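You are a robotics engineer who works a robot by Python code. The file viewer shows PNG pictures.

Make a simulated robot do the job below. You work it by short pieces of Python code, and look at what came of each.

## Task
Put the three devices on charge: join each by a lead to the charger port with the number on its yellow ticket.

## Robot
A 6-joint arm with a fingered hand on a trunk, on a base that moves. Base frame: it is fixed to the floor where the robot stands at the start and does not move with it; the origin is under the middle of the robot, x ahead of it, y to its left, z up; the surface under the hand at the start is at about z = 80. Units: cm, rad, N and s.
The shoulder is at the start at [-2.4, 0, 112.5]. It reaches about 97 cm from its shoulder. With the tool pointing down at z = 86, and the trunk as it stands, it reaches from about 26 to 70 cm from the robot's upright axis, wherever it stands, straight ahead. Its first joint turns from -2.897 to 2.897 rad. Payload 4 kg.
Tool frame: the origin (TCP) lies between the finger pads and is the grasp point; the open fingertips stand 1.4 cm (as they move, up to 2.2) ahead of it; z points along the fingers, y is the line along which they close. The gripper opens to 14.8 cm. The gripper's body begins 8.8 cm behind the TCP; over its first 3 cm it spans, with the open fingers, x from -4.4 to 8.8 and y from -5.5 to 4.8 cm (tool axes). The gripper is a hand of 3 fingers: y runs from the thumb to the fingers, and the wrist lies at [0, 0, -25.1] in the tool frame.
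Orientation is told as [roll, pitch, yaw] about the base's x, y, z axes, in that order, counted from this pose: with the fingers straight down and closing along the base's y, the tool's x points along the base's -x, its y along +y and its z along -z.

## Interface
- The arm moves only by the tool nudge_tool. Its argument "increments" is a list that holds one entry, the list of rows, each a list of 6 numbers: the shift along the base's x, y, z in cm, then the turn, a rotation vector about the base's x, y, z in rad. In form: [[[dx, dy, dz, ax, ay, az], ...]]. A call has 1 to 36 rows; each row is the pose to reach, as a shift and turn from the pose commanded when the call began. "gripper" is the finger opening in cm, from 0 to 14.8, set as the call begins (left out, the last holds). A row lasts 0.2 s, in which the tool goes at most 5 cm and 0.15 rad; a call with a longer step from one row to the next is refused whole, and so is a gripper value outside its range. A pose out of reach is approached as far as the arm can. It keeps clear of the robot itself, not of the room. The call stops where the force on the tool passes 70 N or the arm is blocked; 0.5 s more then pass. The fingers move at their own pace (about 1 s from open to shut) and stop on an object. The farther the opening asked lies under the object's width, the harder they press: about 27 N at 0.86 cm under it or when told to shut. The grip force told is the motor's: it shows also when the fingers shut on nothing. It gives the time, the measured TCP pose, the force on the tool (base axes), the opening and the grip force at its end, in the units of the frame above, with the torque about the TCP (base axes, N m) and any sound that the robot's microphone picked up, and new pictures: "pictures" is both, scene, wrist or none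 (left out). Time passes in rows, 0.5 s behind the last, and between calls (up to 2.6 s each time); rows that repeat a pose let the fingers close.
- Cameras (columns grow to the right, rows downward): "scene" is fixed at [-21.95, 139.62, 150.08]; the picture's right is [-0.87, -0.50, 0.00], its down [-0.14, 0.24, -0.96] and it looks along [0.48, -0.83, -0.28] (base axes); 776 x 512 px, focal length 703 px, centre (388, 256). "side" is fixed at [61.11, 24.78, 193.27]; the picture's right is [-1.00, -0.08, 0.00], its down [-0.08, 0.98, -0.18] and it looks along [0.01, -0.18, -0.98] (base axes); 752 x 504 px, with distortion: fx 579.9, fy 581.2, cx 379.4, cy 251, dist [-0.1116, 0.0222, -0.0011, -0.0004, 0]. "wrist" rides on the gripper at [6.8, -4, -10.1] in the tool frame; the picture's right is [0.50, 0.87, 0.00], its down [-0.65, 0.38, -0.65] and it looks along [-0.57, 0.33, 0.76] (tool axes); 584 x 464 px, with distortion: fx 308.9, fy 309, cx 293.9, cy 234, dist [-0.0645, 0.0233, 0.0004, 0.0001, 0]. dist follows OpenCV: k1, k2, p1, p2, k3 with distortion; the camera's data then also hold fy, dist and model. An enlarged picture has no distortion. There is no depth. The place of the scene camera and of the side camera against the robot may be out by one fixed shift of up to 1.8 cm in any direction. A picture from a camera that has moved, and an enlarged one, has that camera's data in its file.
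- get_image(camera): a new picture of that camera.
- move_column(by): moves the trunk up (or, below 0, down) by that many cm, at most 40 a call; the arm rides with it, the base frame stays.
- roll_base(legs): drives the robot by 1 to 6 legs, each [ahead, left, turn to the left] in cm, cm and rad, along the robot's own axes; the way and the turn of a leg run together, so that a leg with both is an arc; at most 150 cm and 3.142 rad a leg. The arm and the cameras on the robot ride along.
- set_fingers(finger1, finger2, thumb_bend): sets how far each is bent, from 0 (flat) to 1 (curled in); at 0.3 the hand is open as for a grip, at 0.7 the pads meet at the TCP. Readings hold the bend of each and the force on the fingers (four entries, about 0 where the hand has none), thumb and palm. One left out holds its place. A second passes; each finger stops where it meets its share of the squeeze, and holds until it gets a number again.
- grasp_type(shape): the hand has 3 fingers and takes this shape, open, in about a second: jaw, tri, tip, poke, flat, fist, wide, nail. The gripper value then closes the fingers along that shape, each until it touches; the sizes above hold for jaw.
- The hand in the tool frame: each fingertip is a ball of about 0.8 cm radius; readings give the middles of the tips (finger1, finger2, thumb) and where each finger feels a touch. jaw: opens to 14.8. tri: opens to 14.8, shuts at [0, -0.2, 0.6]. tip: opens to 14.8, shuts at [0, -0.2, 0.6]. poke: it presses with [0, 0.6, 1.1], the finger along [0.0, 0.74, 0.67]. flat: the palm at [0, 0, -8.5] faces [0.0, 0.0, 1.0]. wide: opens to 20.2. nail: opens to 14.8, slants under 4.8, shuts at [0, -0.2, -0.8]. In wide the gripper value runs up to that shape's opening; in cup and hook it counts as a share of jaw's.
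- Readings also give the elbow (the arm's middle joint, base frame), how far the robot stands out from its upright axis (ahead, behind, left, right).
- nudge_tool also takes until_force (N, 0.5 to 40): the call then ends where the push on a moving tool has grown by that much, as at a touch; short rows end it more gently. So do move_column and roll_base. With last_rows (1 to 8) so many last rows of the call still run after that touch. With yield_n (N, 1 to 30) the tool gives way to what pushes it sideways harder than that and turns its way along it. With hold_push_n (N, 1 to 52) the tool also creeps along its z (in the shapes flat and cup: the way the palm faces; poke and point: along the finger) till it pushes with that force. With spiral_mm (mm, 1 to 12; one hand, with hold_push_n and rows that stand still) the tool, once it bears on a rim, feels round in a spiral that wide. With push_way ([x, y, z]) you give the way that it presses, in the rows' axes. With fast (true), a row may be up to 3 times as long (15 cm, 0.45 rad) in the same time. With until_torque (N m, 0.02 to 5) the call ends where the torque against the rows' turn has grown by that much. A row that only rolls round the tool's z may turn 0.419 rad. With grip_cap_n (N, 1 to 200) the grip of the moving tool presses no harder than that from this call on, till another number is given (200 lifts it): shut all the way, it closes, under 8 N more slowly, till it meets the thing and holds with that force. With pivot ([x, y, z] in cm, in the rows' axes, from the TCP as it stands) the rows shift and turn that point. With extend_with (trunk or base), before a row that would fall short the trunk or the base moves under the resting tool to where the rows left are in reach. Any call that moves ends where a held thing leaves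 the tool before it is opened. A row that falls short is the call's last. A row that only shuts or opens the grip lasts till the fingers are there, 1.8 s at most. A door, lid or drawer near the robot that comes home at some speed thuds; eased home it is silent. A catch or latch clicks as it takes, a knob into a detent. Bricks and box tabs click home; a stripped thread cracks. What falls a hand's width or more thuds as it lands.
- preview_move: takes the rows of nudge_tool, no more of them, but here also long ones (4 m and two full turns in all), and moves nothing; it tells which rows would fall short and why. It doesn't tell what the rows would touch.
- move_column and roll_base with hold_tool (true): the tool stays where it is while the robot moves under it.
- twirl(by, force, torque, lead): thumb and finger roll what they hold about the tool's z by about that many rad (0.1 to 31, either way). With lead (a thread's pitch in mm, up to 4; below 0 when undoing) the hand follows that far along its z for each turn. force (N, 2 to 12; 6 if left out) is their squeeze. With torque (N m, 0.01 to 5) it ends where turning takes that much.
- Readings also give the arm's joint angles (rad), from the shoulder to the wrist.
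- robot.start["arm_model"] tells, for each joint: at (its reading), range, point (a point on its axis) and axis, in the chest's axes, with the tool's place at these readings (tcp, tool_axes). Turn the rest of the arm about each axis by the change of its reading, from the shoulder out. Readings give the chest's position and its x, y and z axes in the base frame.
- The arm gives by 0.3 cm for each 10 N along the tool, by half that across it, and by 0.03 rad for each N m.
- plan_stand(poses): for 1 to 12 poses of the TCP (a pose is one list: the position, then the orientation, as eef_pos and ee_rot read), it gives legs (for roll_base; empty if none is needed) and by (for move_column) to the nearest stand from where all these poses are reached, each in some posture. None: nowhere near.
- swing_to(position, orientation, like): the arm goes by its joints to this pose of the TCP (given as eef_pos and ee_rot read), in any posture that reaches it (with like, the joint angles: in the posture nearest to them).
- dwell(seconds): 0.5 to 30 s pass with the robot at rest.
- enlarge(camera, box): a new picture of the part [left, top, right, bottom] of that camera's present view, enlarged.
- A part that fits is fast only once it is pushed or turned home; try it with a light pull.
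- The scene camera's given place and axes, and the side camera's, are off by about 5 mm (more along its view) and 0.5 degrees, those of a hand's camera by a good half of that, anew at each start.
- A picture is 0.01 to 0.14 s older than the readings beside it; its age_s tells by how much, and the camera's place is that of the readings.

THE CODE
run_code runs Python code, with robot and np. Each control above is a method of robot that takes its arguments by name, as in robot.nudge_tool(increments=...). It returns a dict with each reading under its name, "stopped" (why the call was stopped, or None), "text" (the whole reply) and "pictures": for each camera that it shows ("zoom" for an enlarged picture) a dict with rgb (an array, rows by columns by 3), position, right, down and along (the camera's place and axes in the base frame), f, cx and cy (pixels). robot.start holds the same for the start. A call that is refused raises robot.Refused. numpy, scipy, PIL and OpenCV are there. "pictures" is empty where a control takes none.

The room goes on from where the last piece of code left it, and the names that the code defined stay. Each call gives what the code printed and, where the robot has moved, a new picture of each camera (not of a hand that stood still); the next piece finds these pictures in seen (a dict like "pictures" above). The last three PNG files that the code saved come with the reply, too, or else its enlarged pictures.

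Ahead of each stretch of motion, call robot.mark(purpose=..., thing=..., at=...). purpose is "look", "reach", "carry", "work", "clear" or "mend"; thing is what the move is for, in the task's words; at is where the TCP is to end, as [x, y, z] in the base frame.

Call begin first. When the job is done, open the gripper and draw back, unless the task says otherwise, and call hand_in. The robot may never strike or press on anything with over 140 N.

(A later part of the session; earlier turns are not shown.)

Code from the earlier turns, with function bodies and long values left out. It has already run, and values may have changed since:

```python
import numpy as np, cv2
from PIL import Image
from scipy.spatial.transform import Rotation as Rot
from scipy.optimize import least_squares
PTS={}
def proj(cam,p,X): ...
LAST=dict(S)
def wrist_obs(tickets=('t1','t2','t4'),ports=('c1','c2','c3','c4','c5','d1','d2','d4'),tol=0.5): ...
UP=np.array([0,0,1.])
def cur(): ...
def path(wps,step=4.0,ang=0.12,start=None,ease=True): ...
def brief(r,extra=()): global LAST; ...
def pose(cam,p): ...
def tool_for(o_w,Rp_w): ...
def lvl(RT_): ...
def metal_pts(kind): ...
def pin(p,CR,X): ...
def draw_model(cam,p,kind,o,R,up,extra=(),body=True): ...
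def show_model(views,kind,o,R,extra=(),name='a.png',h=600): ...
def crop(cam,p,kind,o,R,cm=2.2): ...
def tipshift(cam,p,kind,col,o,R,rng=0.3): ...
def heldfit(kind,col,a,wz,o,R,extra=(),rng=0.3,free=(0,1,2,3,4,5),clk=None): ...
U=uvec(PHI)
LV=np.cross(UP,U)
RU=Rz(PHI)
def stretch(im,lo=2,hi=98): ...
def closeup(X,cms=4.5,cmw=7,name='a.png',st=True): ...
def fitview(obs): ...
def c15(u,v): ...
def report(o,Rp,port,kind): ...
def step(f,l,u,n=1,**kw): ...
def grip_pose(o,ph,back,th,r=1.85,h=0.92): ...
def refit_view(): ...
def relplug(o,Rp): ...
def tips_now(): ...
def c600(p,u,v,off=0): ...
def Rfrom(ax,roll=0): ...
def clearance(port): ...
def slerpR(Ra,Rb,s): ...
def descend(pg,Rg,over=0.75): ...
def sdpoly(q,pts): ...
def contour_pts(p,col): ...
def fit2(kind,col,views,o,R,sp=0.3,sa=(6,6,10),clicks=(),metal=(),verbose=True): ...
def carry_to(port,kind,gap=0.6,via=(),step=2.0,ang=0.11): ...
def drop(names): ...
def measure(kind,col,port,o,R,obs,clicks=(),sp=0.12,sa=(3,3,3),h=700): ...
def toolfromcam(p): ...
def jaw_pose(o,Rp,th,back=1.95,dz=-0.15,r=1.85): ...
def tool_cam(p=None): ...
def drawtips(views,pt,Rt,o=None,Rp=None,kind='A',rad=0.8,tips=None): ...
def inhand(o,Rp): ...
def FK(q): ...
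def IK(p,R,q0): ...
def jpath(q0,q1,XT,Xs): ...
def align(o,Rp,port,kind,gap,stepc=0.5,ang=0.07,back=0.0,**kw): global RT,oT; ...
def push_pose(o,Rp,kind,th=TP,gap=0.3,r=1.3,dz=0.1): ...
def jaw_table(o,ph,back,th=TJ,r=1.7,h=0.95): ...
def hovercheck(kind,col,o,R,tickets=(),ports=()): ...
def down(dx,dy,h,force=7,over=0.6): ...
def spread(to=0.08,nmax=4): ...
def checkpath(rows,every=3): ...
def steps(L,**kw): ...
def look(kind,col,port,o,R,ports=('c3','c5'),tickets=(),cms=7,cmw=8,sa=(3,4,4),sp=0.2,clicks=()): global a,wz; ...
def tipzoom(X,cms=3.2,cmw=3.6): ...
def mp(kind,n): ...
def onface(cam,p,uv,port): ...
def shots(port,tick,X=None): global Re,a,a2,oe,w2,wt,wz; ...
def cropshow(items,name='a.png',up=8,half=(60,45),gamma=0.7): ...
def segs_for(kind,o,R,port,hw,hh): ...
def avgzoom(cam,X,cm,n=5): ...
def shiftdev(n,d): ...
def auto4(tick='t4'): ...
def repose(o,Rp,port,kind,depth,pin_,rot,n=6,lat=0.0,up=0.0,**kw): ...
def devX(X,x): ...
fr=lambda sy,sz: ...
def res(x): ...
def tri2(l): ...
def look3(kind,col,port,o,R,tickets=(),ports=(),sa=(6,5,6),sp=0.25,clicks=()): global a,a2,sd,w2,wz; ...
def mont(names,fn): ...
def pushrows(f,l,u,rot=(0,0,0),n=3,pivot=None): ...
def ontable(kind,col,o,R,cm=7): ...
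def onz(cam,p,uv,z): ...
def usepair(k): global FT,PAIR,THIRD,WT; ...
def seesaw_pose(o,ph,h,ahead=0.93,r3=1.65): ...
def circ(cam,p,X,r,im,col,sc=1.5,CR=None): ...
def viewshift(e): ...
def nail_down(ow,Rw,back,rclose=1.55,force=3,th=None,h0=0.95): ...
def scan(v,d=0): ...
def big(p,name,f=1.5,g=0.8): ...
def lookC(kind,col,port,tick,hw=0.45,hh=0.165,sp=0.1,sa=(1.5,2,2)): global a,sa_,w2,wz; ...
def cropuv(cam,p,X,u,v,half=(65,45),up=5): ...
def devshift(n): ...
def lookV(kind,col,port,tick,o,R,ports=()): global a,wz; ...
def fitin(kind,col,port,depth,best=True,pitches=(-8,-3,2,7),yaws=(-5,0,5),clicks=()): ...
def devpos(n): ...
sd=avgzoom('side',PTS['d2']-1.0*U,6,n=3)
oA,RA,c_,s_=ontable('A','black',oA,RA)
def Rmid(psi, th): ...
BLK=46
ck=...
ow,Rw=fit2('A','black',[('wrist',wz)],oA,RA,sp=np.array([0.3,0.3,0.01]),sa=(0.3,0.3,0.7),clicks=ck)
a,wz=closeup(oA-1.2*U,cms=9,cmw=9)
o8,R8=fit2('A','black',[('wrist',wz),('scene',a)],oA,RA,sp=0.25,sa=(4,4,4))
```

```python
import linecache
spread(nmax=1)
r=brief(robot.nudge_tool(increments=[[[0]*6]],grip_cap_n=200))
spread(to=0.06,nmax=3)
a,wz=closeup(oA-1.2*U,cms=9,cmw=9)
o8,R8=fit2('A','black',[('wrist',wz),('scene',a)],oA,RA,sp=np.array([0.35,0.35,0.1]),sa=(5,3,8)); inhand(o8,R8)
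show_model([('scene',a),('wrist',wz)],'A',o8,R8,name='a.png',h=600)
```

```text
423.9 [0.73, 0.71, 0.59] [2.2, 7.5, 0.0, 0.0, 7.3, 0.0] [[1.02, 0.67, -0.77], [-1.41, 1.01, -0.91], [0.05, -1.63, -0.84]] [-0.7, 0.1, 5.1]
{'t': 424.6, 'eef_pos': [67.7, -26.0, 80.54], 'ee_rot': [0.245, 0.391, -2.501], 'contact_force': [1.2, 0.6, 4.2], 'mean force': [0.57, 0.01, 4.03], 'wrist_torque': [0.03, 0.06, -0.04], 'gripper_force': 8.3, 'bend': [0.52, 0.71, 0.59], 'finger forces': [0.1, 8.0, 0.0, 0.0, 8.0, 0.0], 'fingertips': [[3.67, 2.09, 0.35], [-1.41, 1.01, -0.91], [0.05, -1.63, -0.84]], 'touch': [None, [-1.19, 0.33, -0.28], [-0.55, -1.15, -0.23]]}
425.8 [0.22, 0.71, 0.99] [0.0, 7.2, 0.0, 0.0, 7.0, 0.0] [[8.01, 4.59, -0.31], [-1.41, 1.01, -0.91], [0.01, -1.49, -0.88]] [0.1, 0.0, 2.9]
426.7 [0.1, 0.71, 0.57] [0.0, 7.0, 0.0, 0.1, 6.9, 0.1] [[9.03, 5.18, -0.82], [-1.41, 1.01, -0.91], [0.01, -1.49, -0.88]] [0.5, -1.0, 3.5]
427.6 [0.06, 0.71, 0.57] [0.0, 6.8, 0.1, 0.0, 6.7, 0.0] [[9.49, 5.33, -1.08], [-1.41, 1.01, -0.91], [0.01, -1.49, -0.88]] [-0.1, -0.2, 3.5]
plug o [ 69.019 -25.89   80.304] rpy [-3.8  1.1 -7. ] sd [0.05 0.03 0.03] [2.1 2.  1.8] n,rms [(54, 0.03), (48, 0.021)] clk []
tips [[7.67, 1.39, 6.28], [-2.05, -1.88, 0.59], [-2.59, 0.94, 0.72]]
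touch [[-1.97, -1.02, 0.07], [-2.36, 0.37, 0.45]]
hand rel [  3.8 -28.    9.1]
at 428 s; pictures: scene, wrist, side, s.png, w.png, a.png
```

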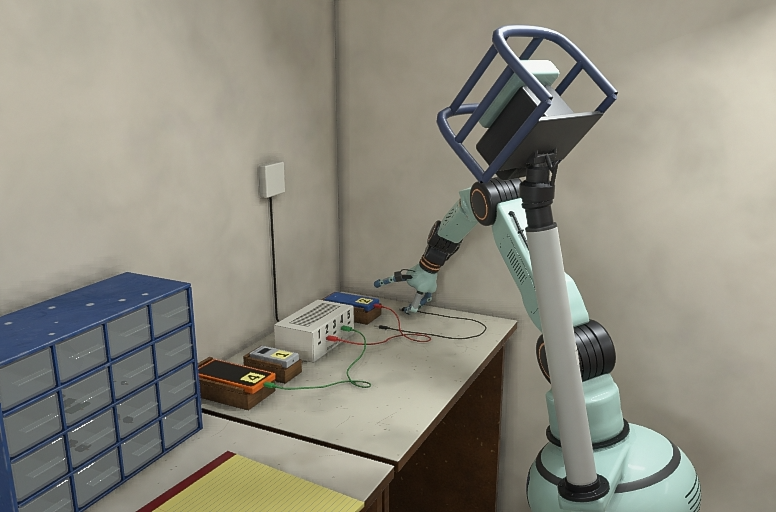

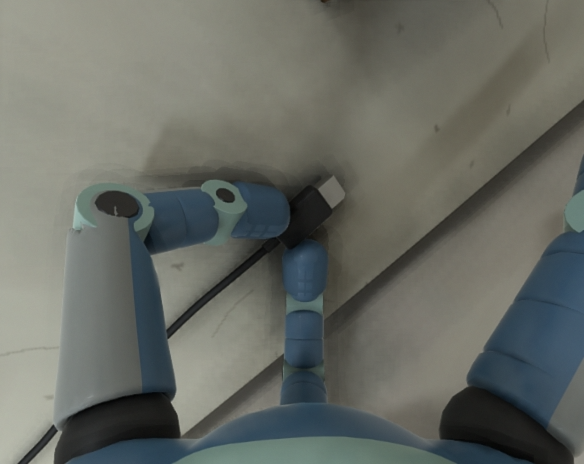

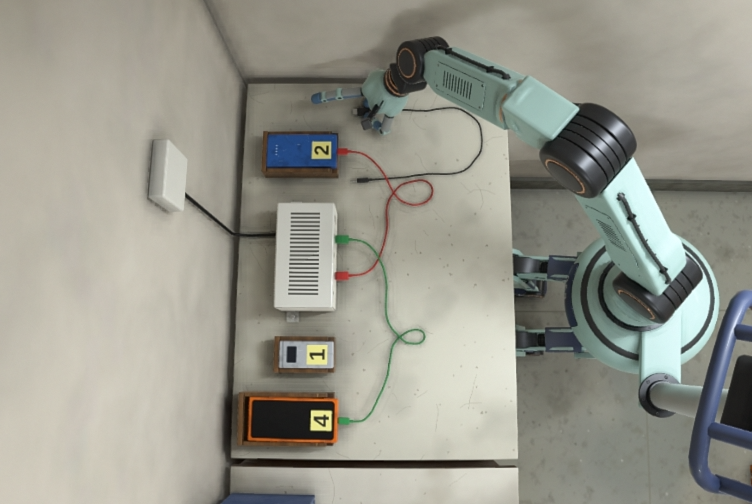

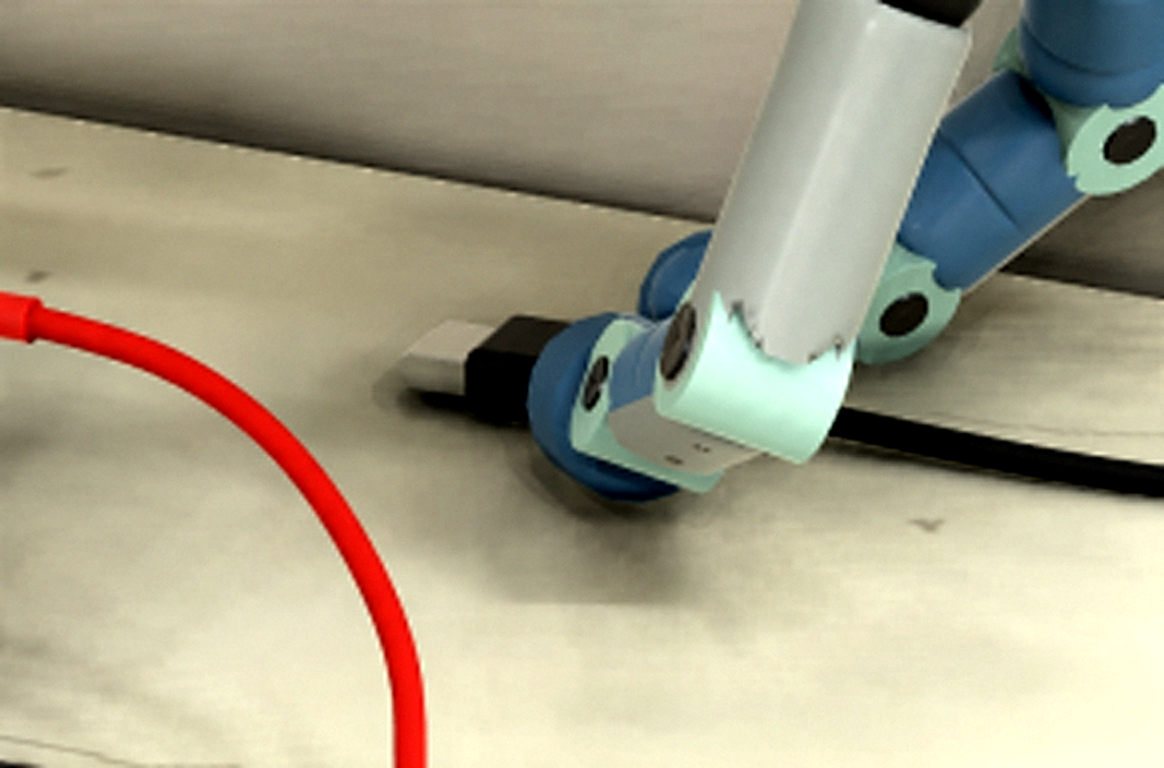

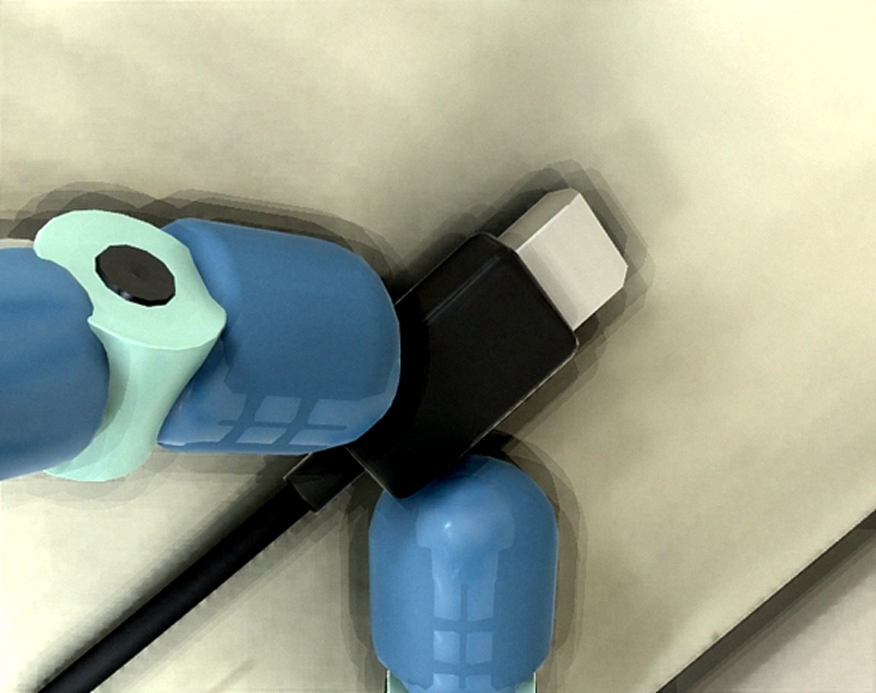

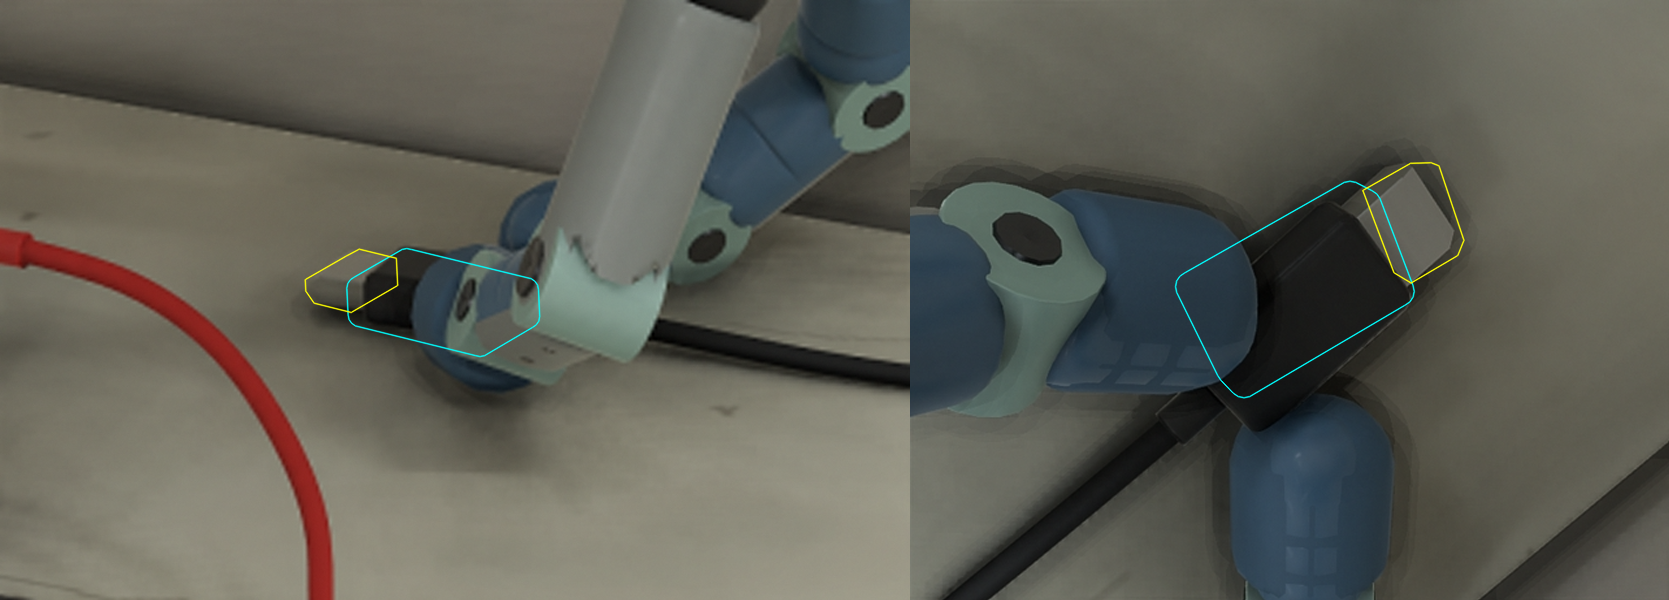

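```python
def clickfit(kind,clicks,o,R,sp=0.4,sa=(8,8,8),verbose=True):
    sig=np.r_[np.ones(3)*sp,np.radians(sa)]
    def mk(x): return o+R@x[:3],R@Rot.from_rotvec(x[3:]).as_matrix()
    def res(x):
        oo,RR=mk(x); out=[x/sig]
        for cam,p,X,uv in clicks:
            q,d=pin(p,pose(cam,p),(oo+RR@np.array(X,float))[None]); out.append((q[0]-uv)*d/p['f']/0.02)
        return np.concatenate(out)
    so=least_squares(res,np.zeros(6),x_scale=sig); oo,RR=mk(so.x)
    if verbose: print('clickfit o',np.round(oo,3),'rpy',np.round(Rot.from_matrix(RR).as_euler('xyz',degrees=True),1),'res',np.round(so.fun[6:]*0.02,2))
    return oo,RR
ck=[('wrist',wz,mp('A','tlf'),c15(582,194)),('wrist',wz,mp('A','trf'),c15(627,263)),('wrist',wz,mp('A','trc'),c15(622,286)),('wrist',wz,mp('A','blc'),c15(549,192)),('wrist',wz,(-3.3,0,0),c15(303,493))]
o8,R8=clickfit('A',ck,oA,RA,sp=np.array([0.4,0.4,0.03]),sa=(2,2,8)); inhand(o8,R8)
p_,R_=tool_cam(); oT=R_.T@(o8-p_); RT=R_.T@R8
robot.mark(purpose="carry",thing="black lead's large plug to charger port 1",at=[float(x) for x in PTS['c1']-2.3*U+[0,0,0.2]])
rows=[[float(v) for v in -f*U+l*LV+u*UP]+[0,0,0] for f,l,u in ((0.05,0,0.25),(0.3,0,0.8),(0.8,0.1,1.5),(1.3,0.2,2.0))]
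r=brief(robot.nudge_tool(increments=[rows],grip_cap_n=7.5))
p_,R_=cur(); og=p_+R_@oT; Rg=R_@RT
a,wz=closeup(og-1.2*U,cms=9,cmw=9)
p_,R_=tool_cam(); og=p_+R_@oT; Rg=R_@RT
show_model([('scene',a),('wrist',wz)],'A',og,Rg,name='a.png',h=600)
```

```text
clickfit o [ 68.824 -25.867  80.357] rpy [0.8 0.5 7.1] res [-0.01 -0.01 -0.    0.01  0.   -0.01 -0.    0.01  0.   -0.01]
tips [[8.13, -0.1, 6.04], [-2.24, -1.33, 0.69], [-2.08, 1.54, 0.61]]
touch [[-1.97, -0.55, 0.11], [-2.0, 0.91, 0.39]]
hand rel [ -1.1 -26.8  -2.7]
{'t': 428.9, 'eef_pos': [66.46, -25.68, 82.17], 'ee_rot': [0.245, 0.391, -2.501], 'contact_force': [0.2, 0.1, 0.1], 'wrist_torque': [0.03, 0.01, -0.03], 'gripper_force': 5.4, 'bend': [0.03, 0.71, 0.57], 'finger forces': [0.0, 5.6, 0.0, 0.0, 5.8, 0.0], 'fingertips': [[9.72, 5.6, -1.28], [-1.5, 0.95, -0.88], [0.01, -1.49, -0.88]], 'touch': [None, [-1.15, 0.26, -0.27], [-0.41, -1.1, -0.72]]}
at 429 s; pictures: scene, wrist, side, s.png, w.png, a.png
```

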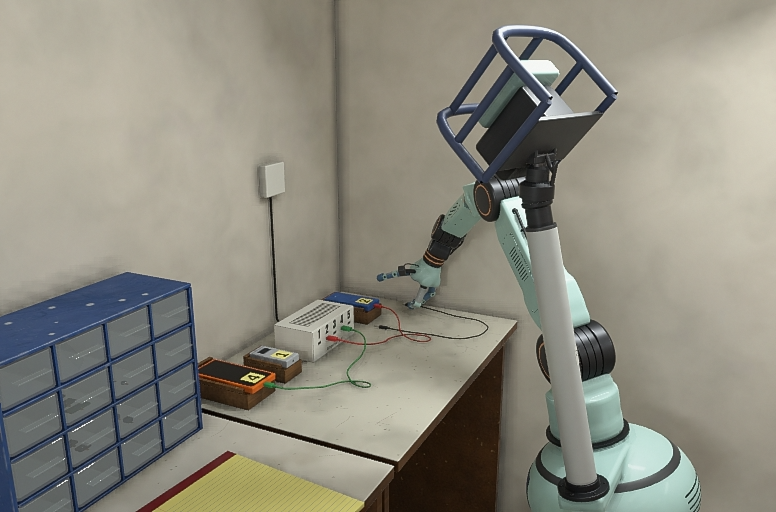

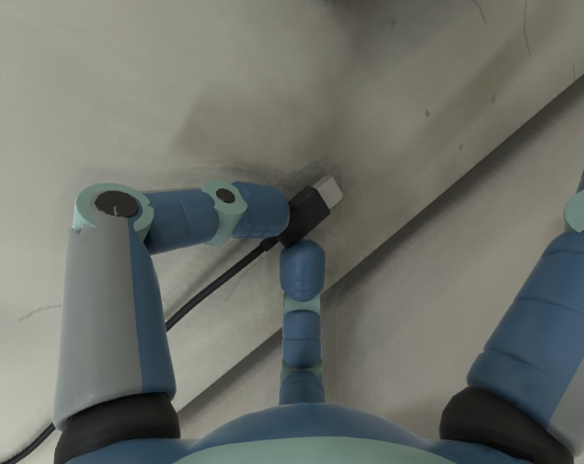

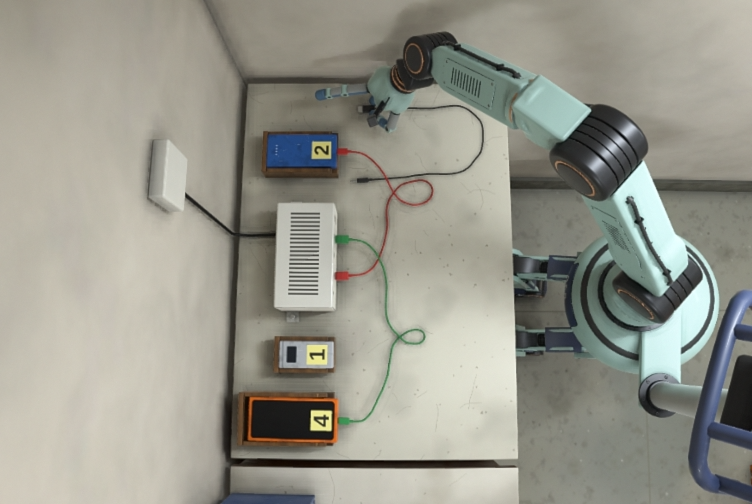

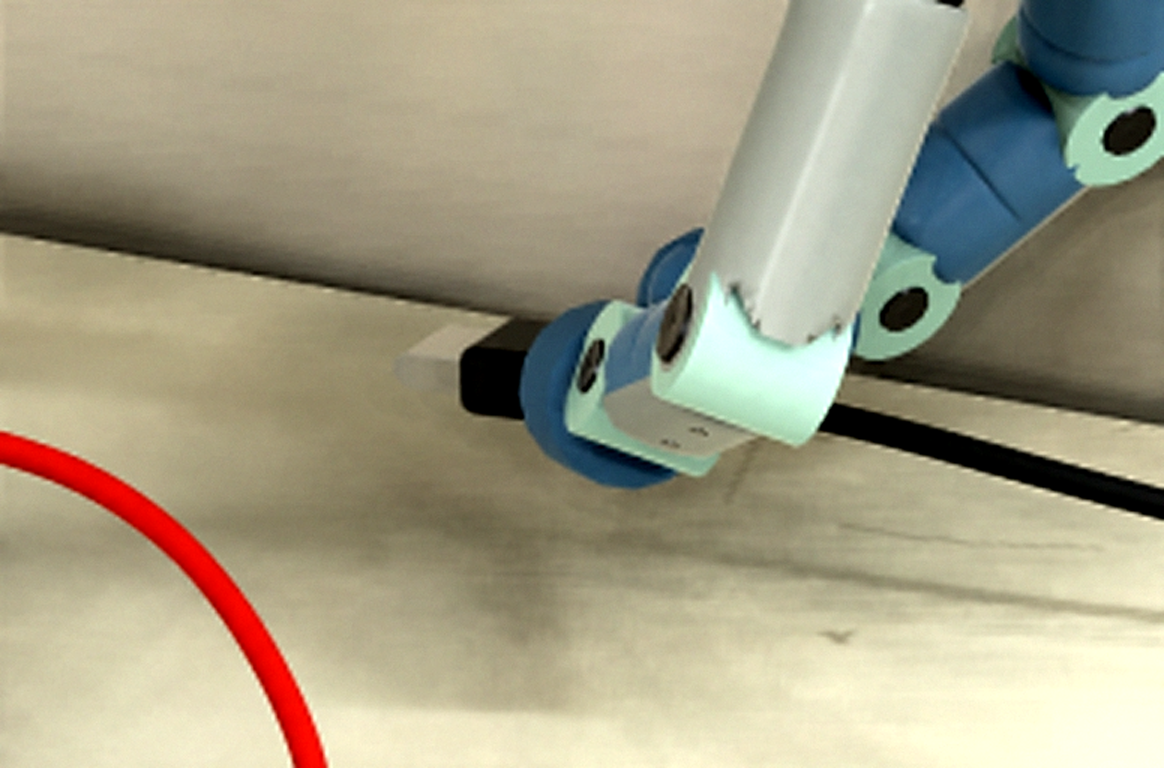

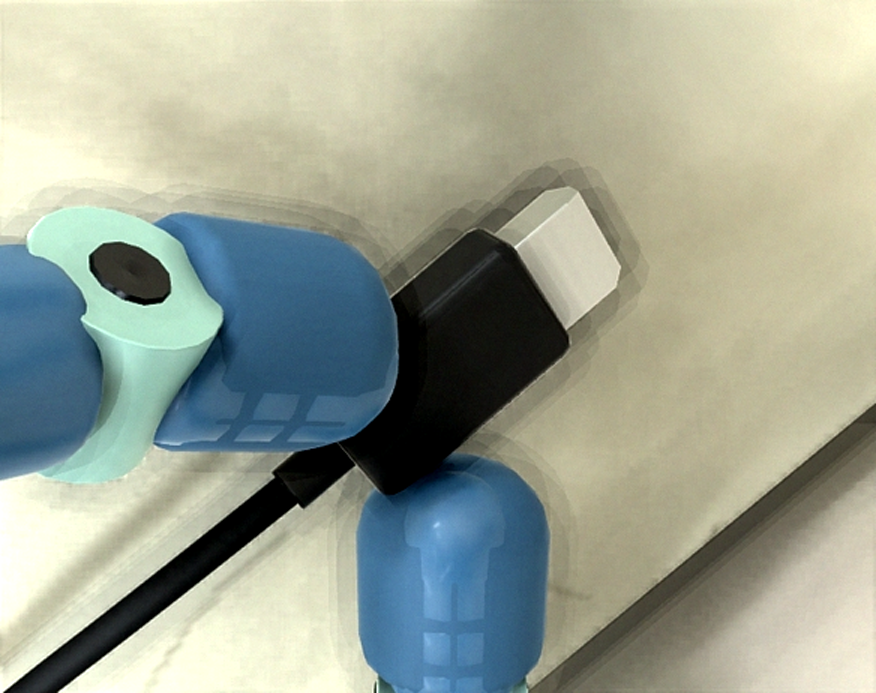

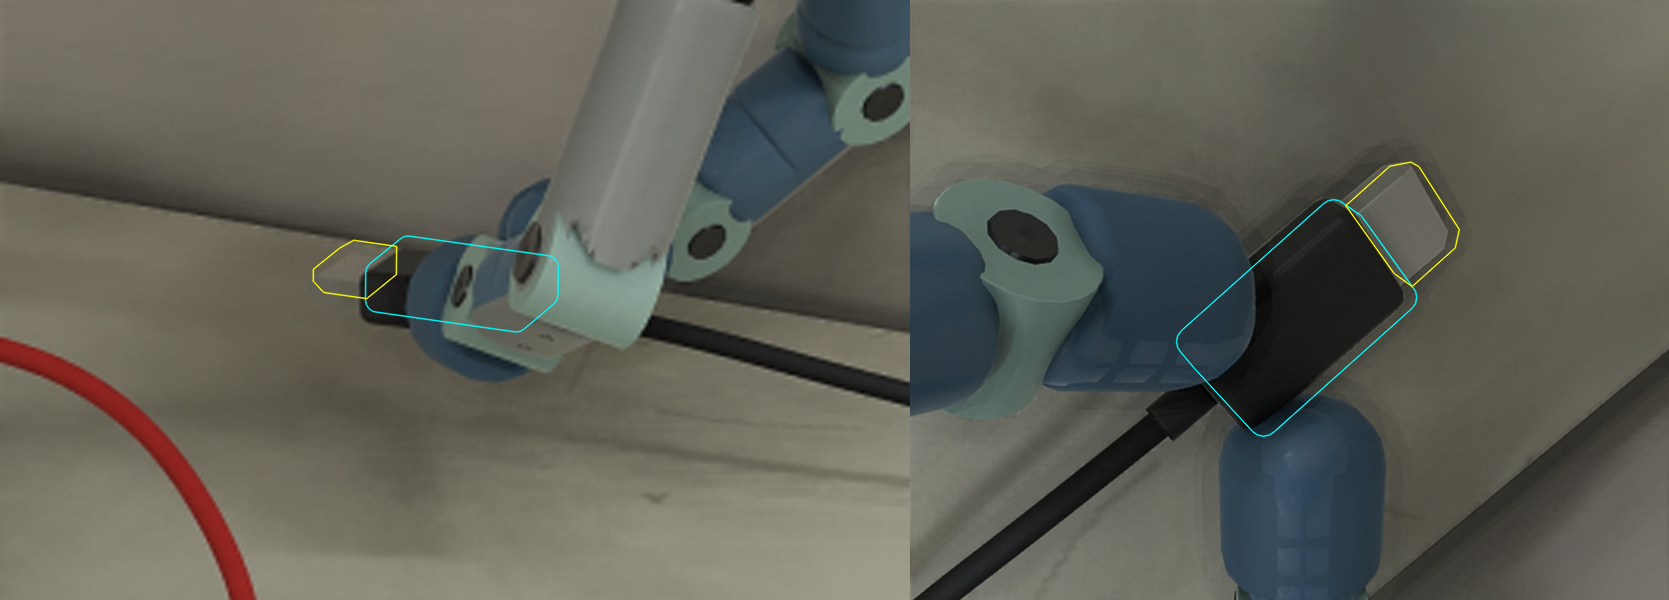

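```python
ck=[('wrist',wz,mp('A','tlf'),c15(579,192)),('wrist',wz,mp('A','trf'),c15(620,263)),('wrist',wz,mp('A','trc'),c15(616,285)),('wrist',wz,mp('A','blc'),c15(545,191)),('wrist',wz,(-3.3,0,0),c15(290,489))]
o8,R8=clickfit('A',ck,og,Rg,sp=0.06,sa=(4,4,4)); inhand(o8,R8)
p_,R_=tool_cam(); oT=R_.T@(o8-p_); RT=R_.T@R8
pt,Rt_=tool_for(PTS['c1']-(0.9+0.9)*U+[0,0,0.1],RU)
wps=[]
for X,s in (((63.8,-23.0,86.3),0.1),((61.8,-10,88),0.4),((61.5,4,88),0.7),((62.8,12.2,86.6),0.95)):
    Rs=slerpR(R_,Rt_,s); wps.append((np.array(X)-Rs@oT,Rs))
wps+=[(pt-1.6*U+[0,0.05,0.5],Rt_),(pt,Rt_)]
rows=path(wps,step=2.1,ang=0.1,start=(p_,R_)); print(len(rows))
if checkpath(rows):
    for row in rows[::3]+[rows[-1]]:
        Rr=Rot.from_rotvec(row[3:]).as_matrix()@R_; pp=p_+row[:3]
        print(np.round(pp+Rr@oT,1),'f1',np.round(pp+Rr@np.array(LAST['fingertips'][0]),1))
```

```text
clickfit o [ 67.549 -25.721  82.13 ] rpy [4.2 0.2 6. ] res [ 0.   -0.    0.01  0.01  0.   -0.    0.   -0.01 -0.01  0.01]
tips [[8.42, 0.26, 6.42], [-2.23, -1.35, 0.81], [-2.04, 1.5, 0.63]]
touch [[-1.97, -0.64, 0.19], [-2.14, 0.95, 0.45]]
hand rel [ -4.9 -26.5   0. ]
25
wrist [[0.67, 0.75, -0.12], [0.67, 0.75, -0.12], [0.63, 0.67, -0.03], [0.55, 0.59, 0.12], [0.4, 0.5, 0.38], [0.15, 0.45, 0.74], [-0.17, 0.44, 1.17], [-0.41, 0.45, 1.5], [-0.4, 0.45, 1.48]] min|q5| 0.4400762512218089 max dq 0.1472698181424249
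every row is in reach
fingertips at the last pose, as now bent (base frame): [[76.2, 14.1, 90.6], [65.6, 11.7, 85.0], [65.6, 14.5, 84.8]]
[ 67.  -25.5  82.7] f1 [ 75.4 -24.8  89.1]
[ 63.7 -22.8  86.4] f1 [ 72.1 -22.1  92.8]
[ 62.4 -16.8  87.6] f1 [ 70.8 -16.1  94. ]
[ 61.8 -10.7  88. ] f1 [70.2 -9.9 94.4]
[61.6 -4.5 88. ] f1 [70.  -3.7 94.4]
[61.5  1.7 88. ] f1 [69.9  2.6 94.4]
[61.7  7.9 87.7] f1 [70.1  8.8 94.1]
[64.1 12.7 85.8] f1 [72.5 13.6 92.2]
[67.9 13.1 84.3] f1 [76.3 14.  90.7]
[67.9 13.1 84.3] f1 [76.3 14.  90.7]
at 429 s; pictures: scene, wrist, side
```

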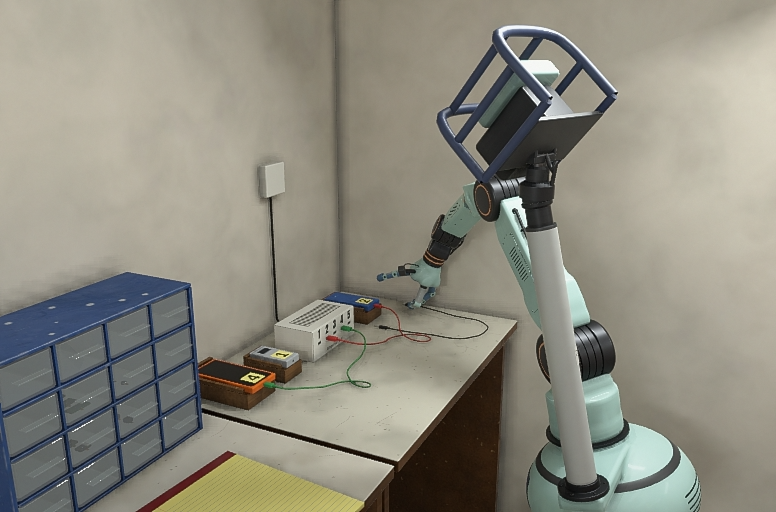

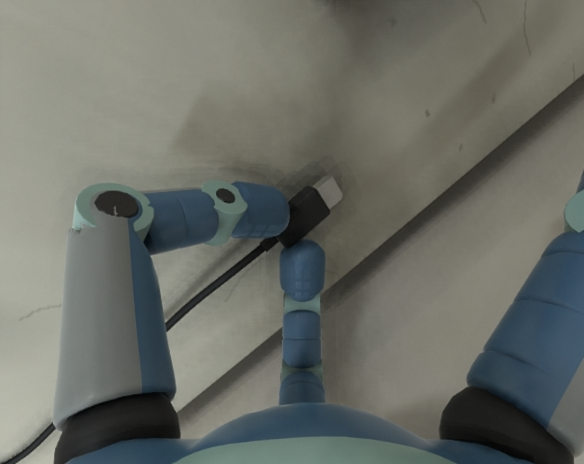

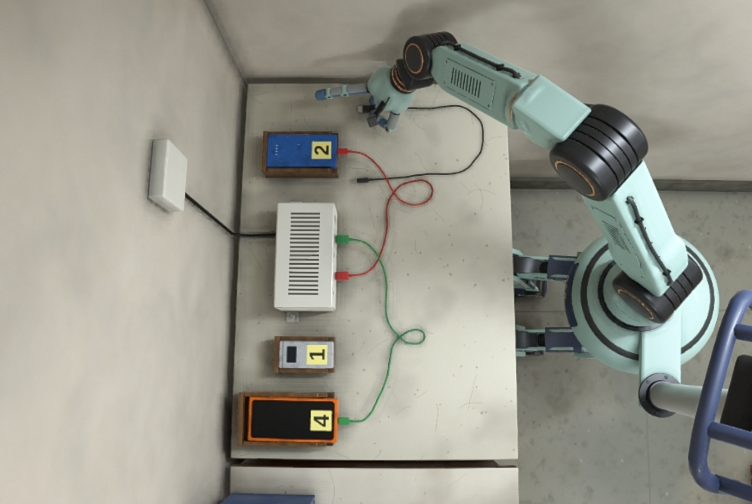

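```python
r=brief(robot.nudge_tool(increments=[rows]),('joint angles',))
def lookB(kind,port,tickets=(),ports=(),cw=7,cs=4):
    global a,wz,sd,og,Rg
    wrist_obs(tickets,ports); refit_view()
    wz=avgzoom('wrist',PTS[port]-1.6*U,cw,n=2); a=avgzoom('scene',PTS[port]-1.6*U,cs,n=4); sd=avgzoom('side',PTS[port]-1.6*U,6,n=2)
    p_,R_=tool_cam(); og=p_+R_@oT; Rg=R_@RT; print('rigid:',end=' '); report(og,Rg,port,kind)
    big(a,'s.png',1.5); big(wz,'w.png',2,0.7); big(sd,'b.png',1.5)
lookB('A','c1',('t1',),('c1','c3','d1'))
```

```text
{'t': 434.3, 'eef_pos': [66.65, 13.13, 84.33], 'ee_rot': [0.308, 0.355, -2.508], 'contact_force': [1.0, -0.2, 0.1], 'wrist_torque': [0.02, -0.03, 0.01], 'gripper_force': 5.5, 'bend': [0.03, 0.71, 0.57], 'finger forces': [0.1, 5.4, 0.1, 0.0, 5.5, 0.0], 'fingertips': [[9.72, 5.6, -1.28], [-1.5, 0.95, -0.88], [0.01, -1.49, -0.88]], 'touch': [None, [-1.22, 0.28, -0.23], [-0.45, -1.13, -0.53]], 'joint angles': [-0.185, 0.126, 0.0, 1.925, -0.391, 0.445, 1.478]}
[('c1', array([-0.15,  0.14]), np.float64(0.99)), ('c3', array([-0.13,  0.17]), np.float64(0.89))]
view e [ 0.22  -0.008 -0.057  0.001  0.     0.   ] res [ 0.006  0.005 -0.003 -0.008]
rigid: tip rel. port (ahead,left,up) [-0.924  0.103 -0.135] angles rel [0.3 0.2 0. ]
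at 434 s; pictures: scene, wrist, side, s.png, w.png, b.png
```

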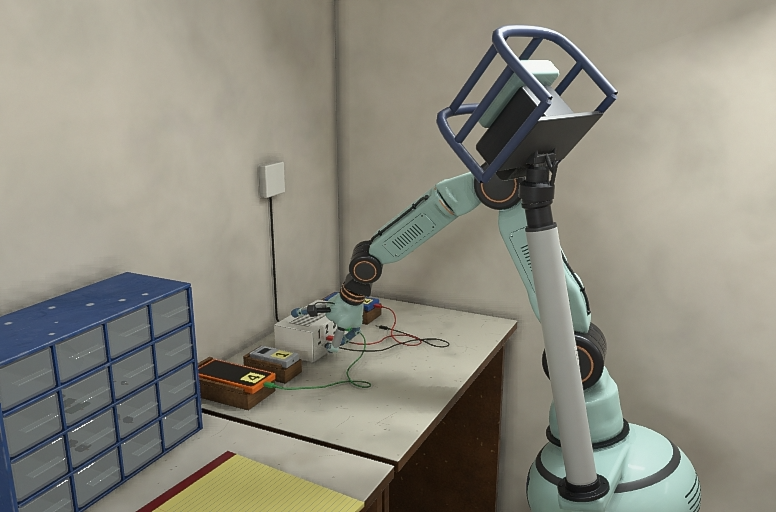

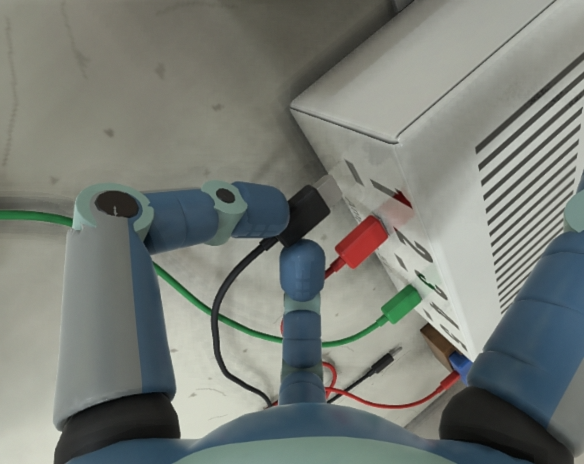

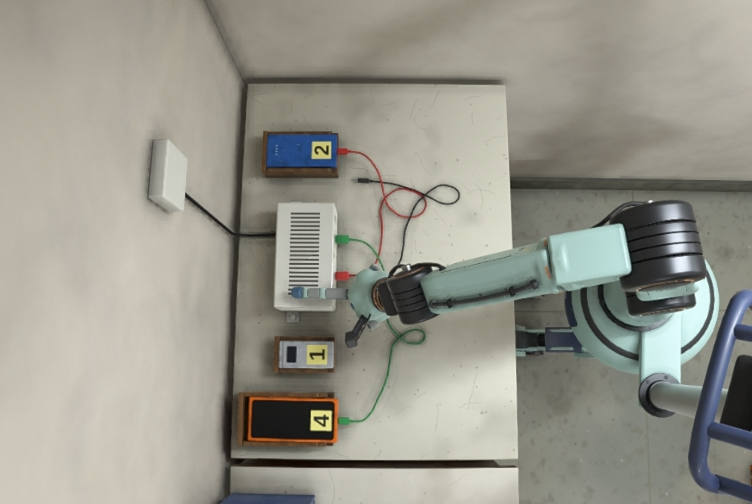

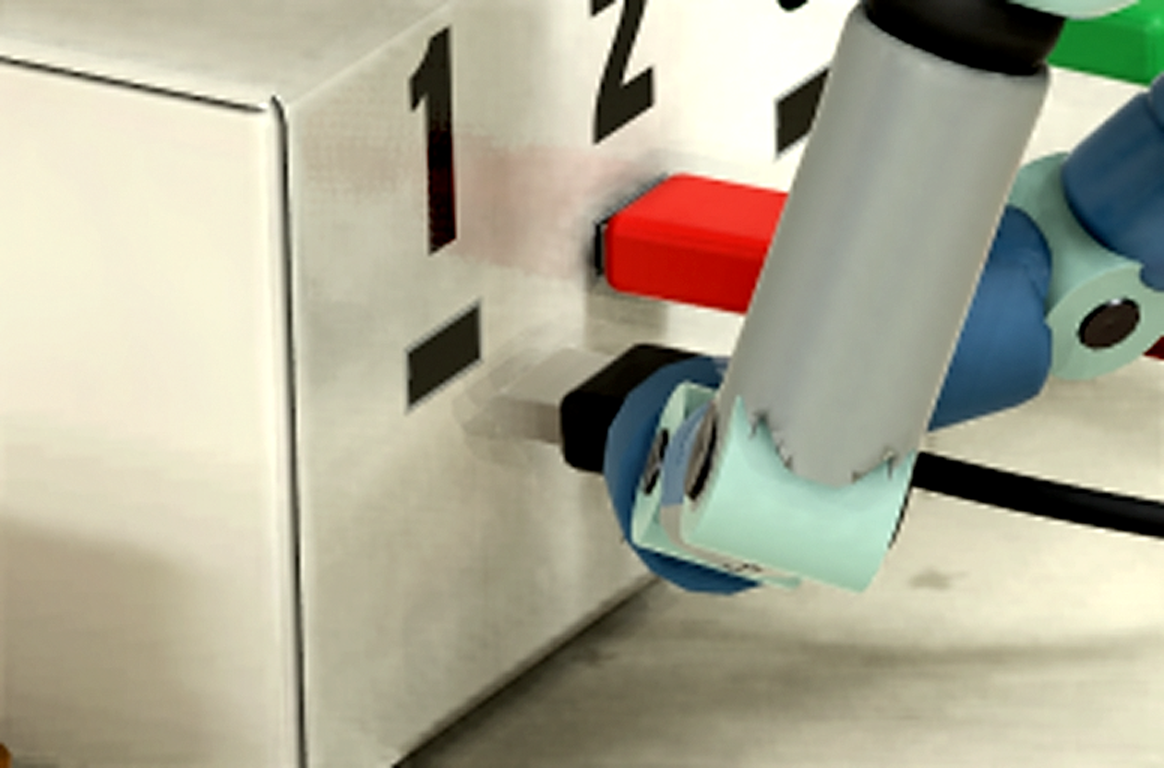

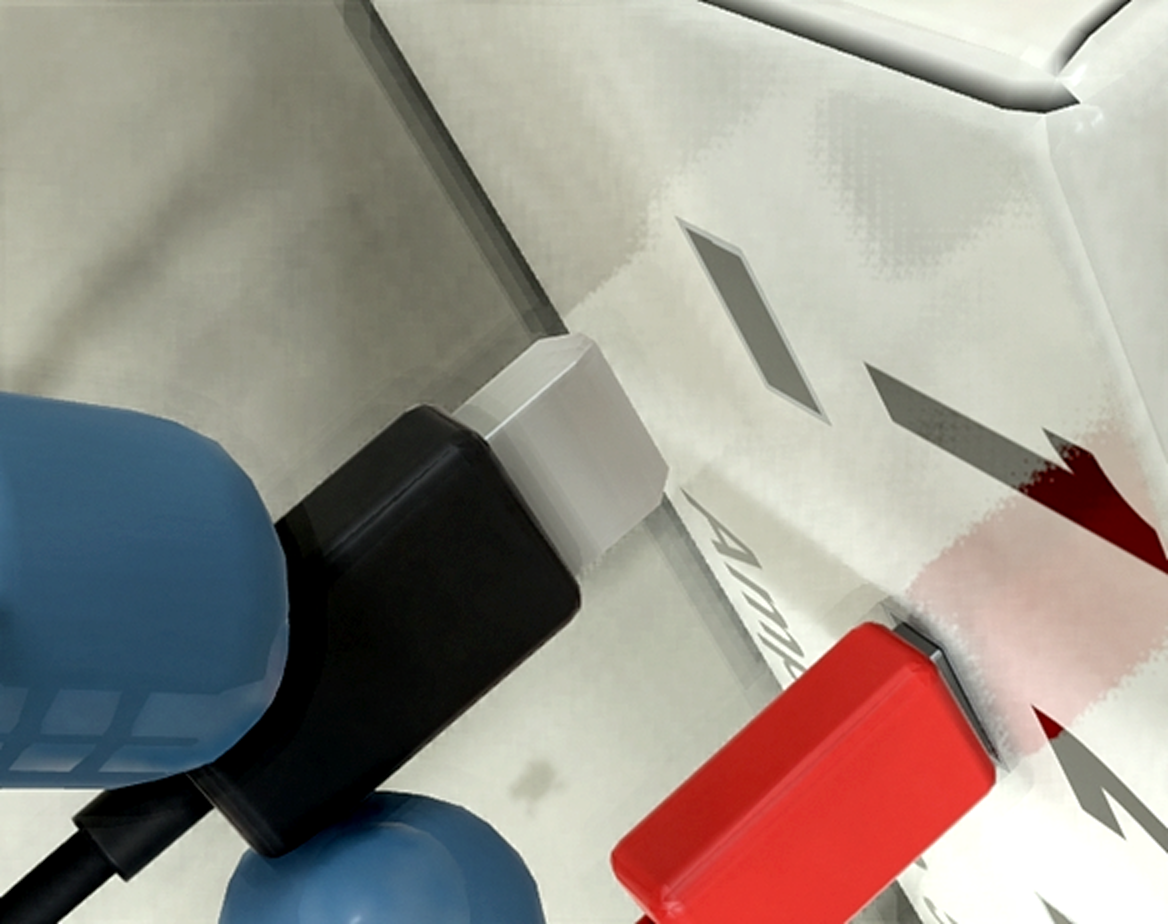

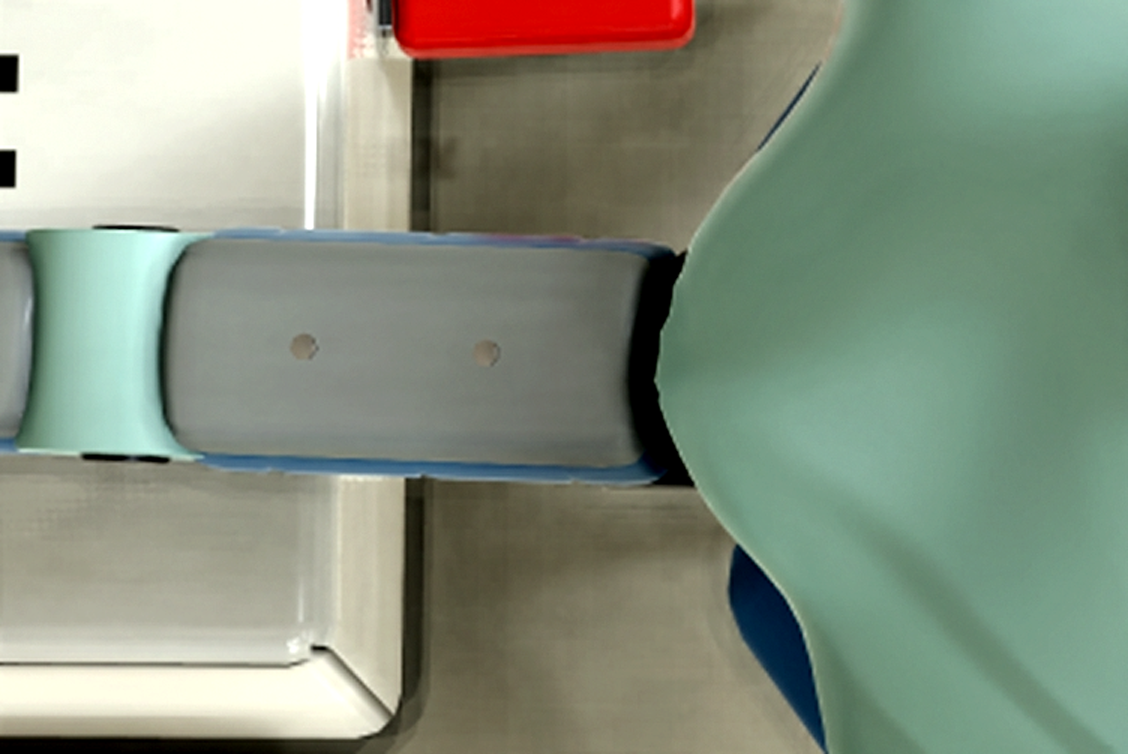

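```python
def c2x(u,v): return (np.array([u,v])+0.5)/2-0.5
BLK=52
ck=[('wrist',wz,mp('A','tlf'),c2x(596,346)),('wrist',wz,mp('A','trf'),c2x(668,468)),('wrist',wz,mp('A','trc'),c2x(664,502)),('wrist',wz,mp('A','blc'),c2x(539,339)),('wrist',wz,(-3.3,0,0),c2x(102,850))]
o8,R8=fit2('A','black',[('wrist',wz),('scene',a)],og,Rg,sp=0.2,sa=(5,5,5),clicks=ck); report(o8,R8,'c1','A'); inhand(o8,R8)
def ovl(kind,port,o,R,hw,hh,name='a.png'):
    ims=[]
    for cam,p,f in (('scene',a,1.5),('wrist',wz,768/464)):
        im=draw_model(cam,dict(p,rgb=stretch(p['rgb'])),kind,o,R,f)
        P=np.array([PTS[port]+a_*hw*LV+b_*hh*UP for a_,b_ in ((1,1),(-1,1),(-1,-1),(1,-1),(1,1))]) if kind!='J' else np.array([PTS[port]+hw*np.cos(t)*LV+hh*np.sin(t)*UP for t in np.arange(17)*np.pi/8])
        q=(proj(cam,p,P)+0.5)*f-0.5; cv2.polylines(im,[np.round(q*16).astype(np.int32)],False,(255,0,255),1,cv2.LINE_AA,4)
        ims.append(im[:766])
    Image.fromarray(np.hstack([ims[0][:,200:],ims[1]])).save(name)
ovl('A','c1',o8,R8,0.65,0.26)
```

```text
plug o [67.877 13.235 84.054] rpy [ 0.2 -1.3  5. ] sd [0.01 0.02 0.03] [1.4 1.5 1.1] n,rms [(103, 0.01), (37, 0.006)] clk [-0.   -0.01  0.01 -0.01 -0.02  0.   -0.    0.01 -0.01 -0.01]
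tip rel. port (ahead,left,up) [-0.915  0.099 -0.102] angles rel [ 0.2 -1.3  0.7]
tips [[8.58, 0.17, 6.19], [-2.23, -1.31, 0.85], [-2.02, 1.54, 0.68]]
touch [[-2.01, -0.65, 0.17], [-2.09, 0.97, 0.31]]
hand rel [ -4.8 -25.   -0.7]
Traceback (most recent call last):
  File "code336", line 13, in <module>
    ovl('A','c1',o8,R8,0.65,0.26)
    ~~~^^^^^^^^^^^^^^^^^^^^^^^^^^
  File "code336", line 12, in ovl
    Image.fromarray(np.hstack([ims[0][:,200:],ims[1]])).save(name)
                    ~~~~~~~~~^^^^^^^^^^^^^^^^^^^^^^^^^
ValueError: all the input array dimensions except for the concatenation axis must match exactly, but along dimension 0, the array at index 0 has size 766 and the array at index 1 has size 765
at 434 s; pictures: none, as the robot has not moved
```

```python
def ovl(kind,port,o,R,hw,hh,name='a.png'):
    ims=[]
    for cam,p,f in (('scene',a,1.5),('wrist',wz,768/464)):
        im=draw_model(cam,dict(p,rgb=stretch(p['rgb'])),kind,o,R,f)
        P=np.array([PTS[port]+a_*hw*LV+b_*hh*UP for a_,b_ in ((1,1),(-1,1),(-1,-1),(1,-1),(1,1))]) if kind!='J' else np.array([PTS[port]+hw*np.cos(t)*LV+hh*np.sin(t)*UP for t in np.arange(17)*np.pi/8])
        q=(proj(cam,p,P)+0.5)*f-0.5; cv2.polylines(im,[np.round(q*16).astype(np.int32)],False,(255,0,255),1,cv2.LINE_AA,4)
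        ims.append(im[:750])
    Image.fromarray(np.hstack([ims[0][:,200:],ims[1]])).save(name)
rows=align(o8,R8,'c1','A',gap=0.12,stepc=0.3,ang=0.03)
r=brief(robot.nudge_tool(increments=[rows]))
def lookB2(kind,port,tickets=(),ports=(),cw=7,cs=4,sp=0.15,sa=(3,4,4),hw=0.65,hh=0.26):
    global a,wz,og,Rg
    wrist_obs(tickets,ports); refit_view()
    wz=avgzoom('wrist',PTS[port]-1.4*U,cw,n=2); a=avgzoom('scene',PTS[port]-1.4*U,cs,n=4)
    p_,R_=tool_cam(); og=p_+R_@oT; Rg=R_@RT; print('rigid:',end=' '); report(og,Rg,port,kind)
    o_,R_2=fit2(kind,'black',[('wrist',wz),('scene',a)],og,Rg,sp=sp,sa=sa); report(o_,R_2,port,kind); inhand(o_,R_2)
    big(a,'s.png',1.5); big(wz,'w.png',2,0.7); ovl(kind,port,o_,R_2,hw,hh)
    return o_,R_2
o8,R8=lookB2('A','c1',(),('c1','c3'))
```

```text
n 3 q end [-0.185  0.15   0.     1.874 -0.366  0.494  1.459] f1 tip [7.562 0.165 6.194]
{'t': 435.3, 'eef_pos': [67.5, 13.3, 84.48], 'ee_rot': [0.308, 0.334, -2.523], 'contact_force': [0.1, -0.5, 0.2], 'wrist_torque': [0.02, -0.02, 0.04], 'gripper_force': 5.4, 'bend': [0.03, 0.71, 0.57], 'finger forces': [0.1, 5.4, 0.0, 0.1, 5.5, 0.0], 'fingertips': [[9.72, 5.6, -1.28], [-1.5, 0.95, -0.88], [0.01, -1.49, -0.88]], 'touch': [None, [-1.21, 0.33, -0.15], [-0.45, -1.07, -0.49]]}
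[('c1', 'no'), ('c3', array([-0.13, -0.01]), np.float64(0.8))]
view e [ 0.085 -0.036  0.082 -0.    -0.     0.   ] res [0.003 0.   ]
rigid: tip rel. port (ahead,left,up) [-0.143  0.078  0.259] angles rel [-0.5 -0.2 -0.2]
plug o [68.658 13.313 84.334] rpy [-0.2  0.1  4.5] sd [0.02 0.03 0.04] [1.7 2.1 1.6] n,rms [(108, 0.01), (35, 0.009)] clk []
tip rel. port (ahead,left,up) [-0.13   0.112  0.158] angles rel [-0.2  0.1  0.2]
tips [[8.54, 0.11, 6.33], [-2.26, -1.32, 0.95], [-2.02, 1.53, 0.75]]
touch [[-1.97, -0.71, 0.21], [-2.06, 0.91, 0.37]]
hand rel [ -5.1 -25.3  -1. ]
at 436 s; pictures: scene, wrist, side, s.png, w.png, a.png
```

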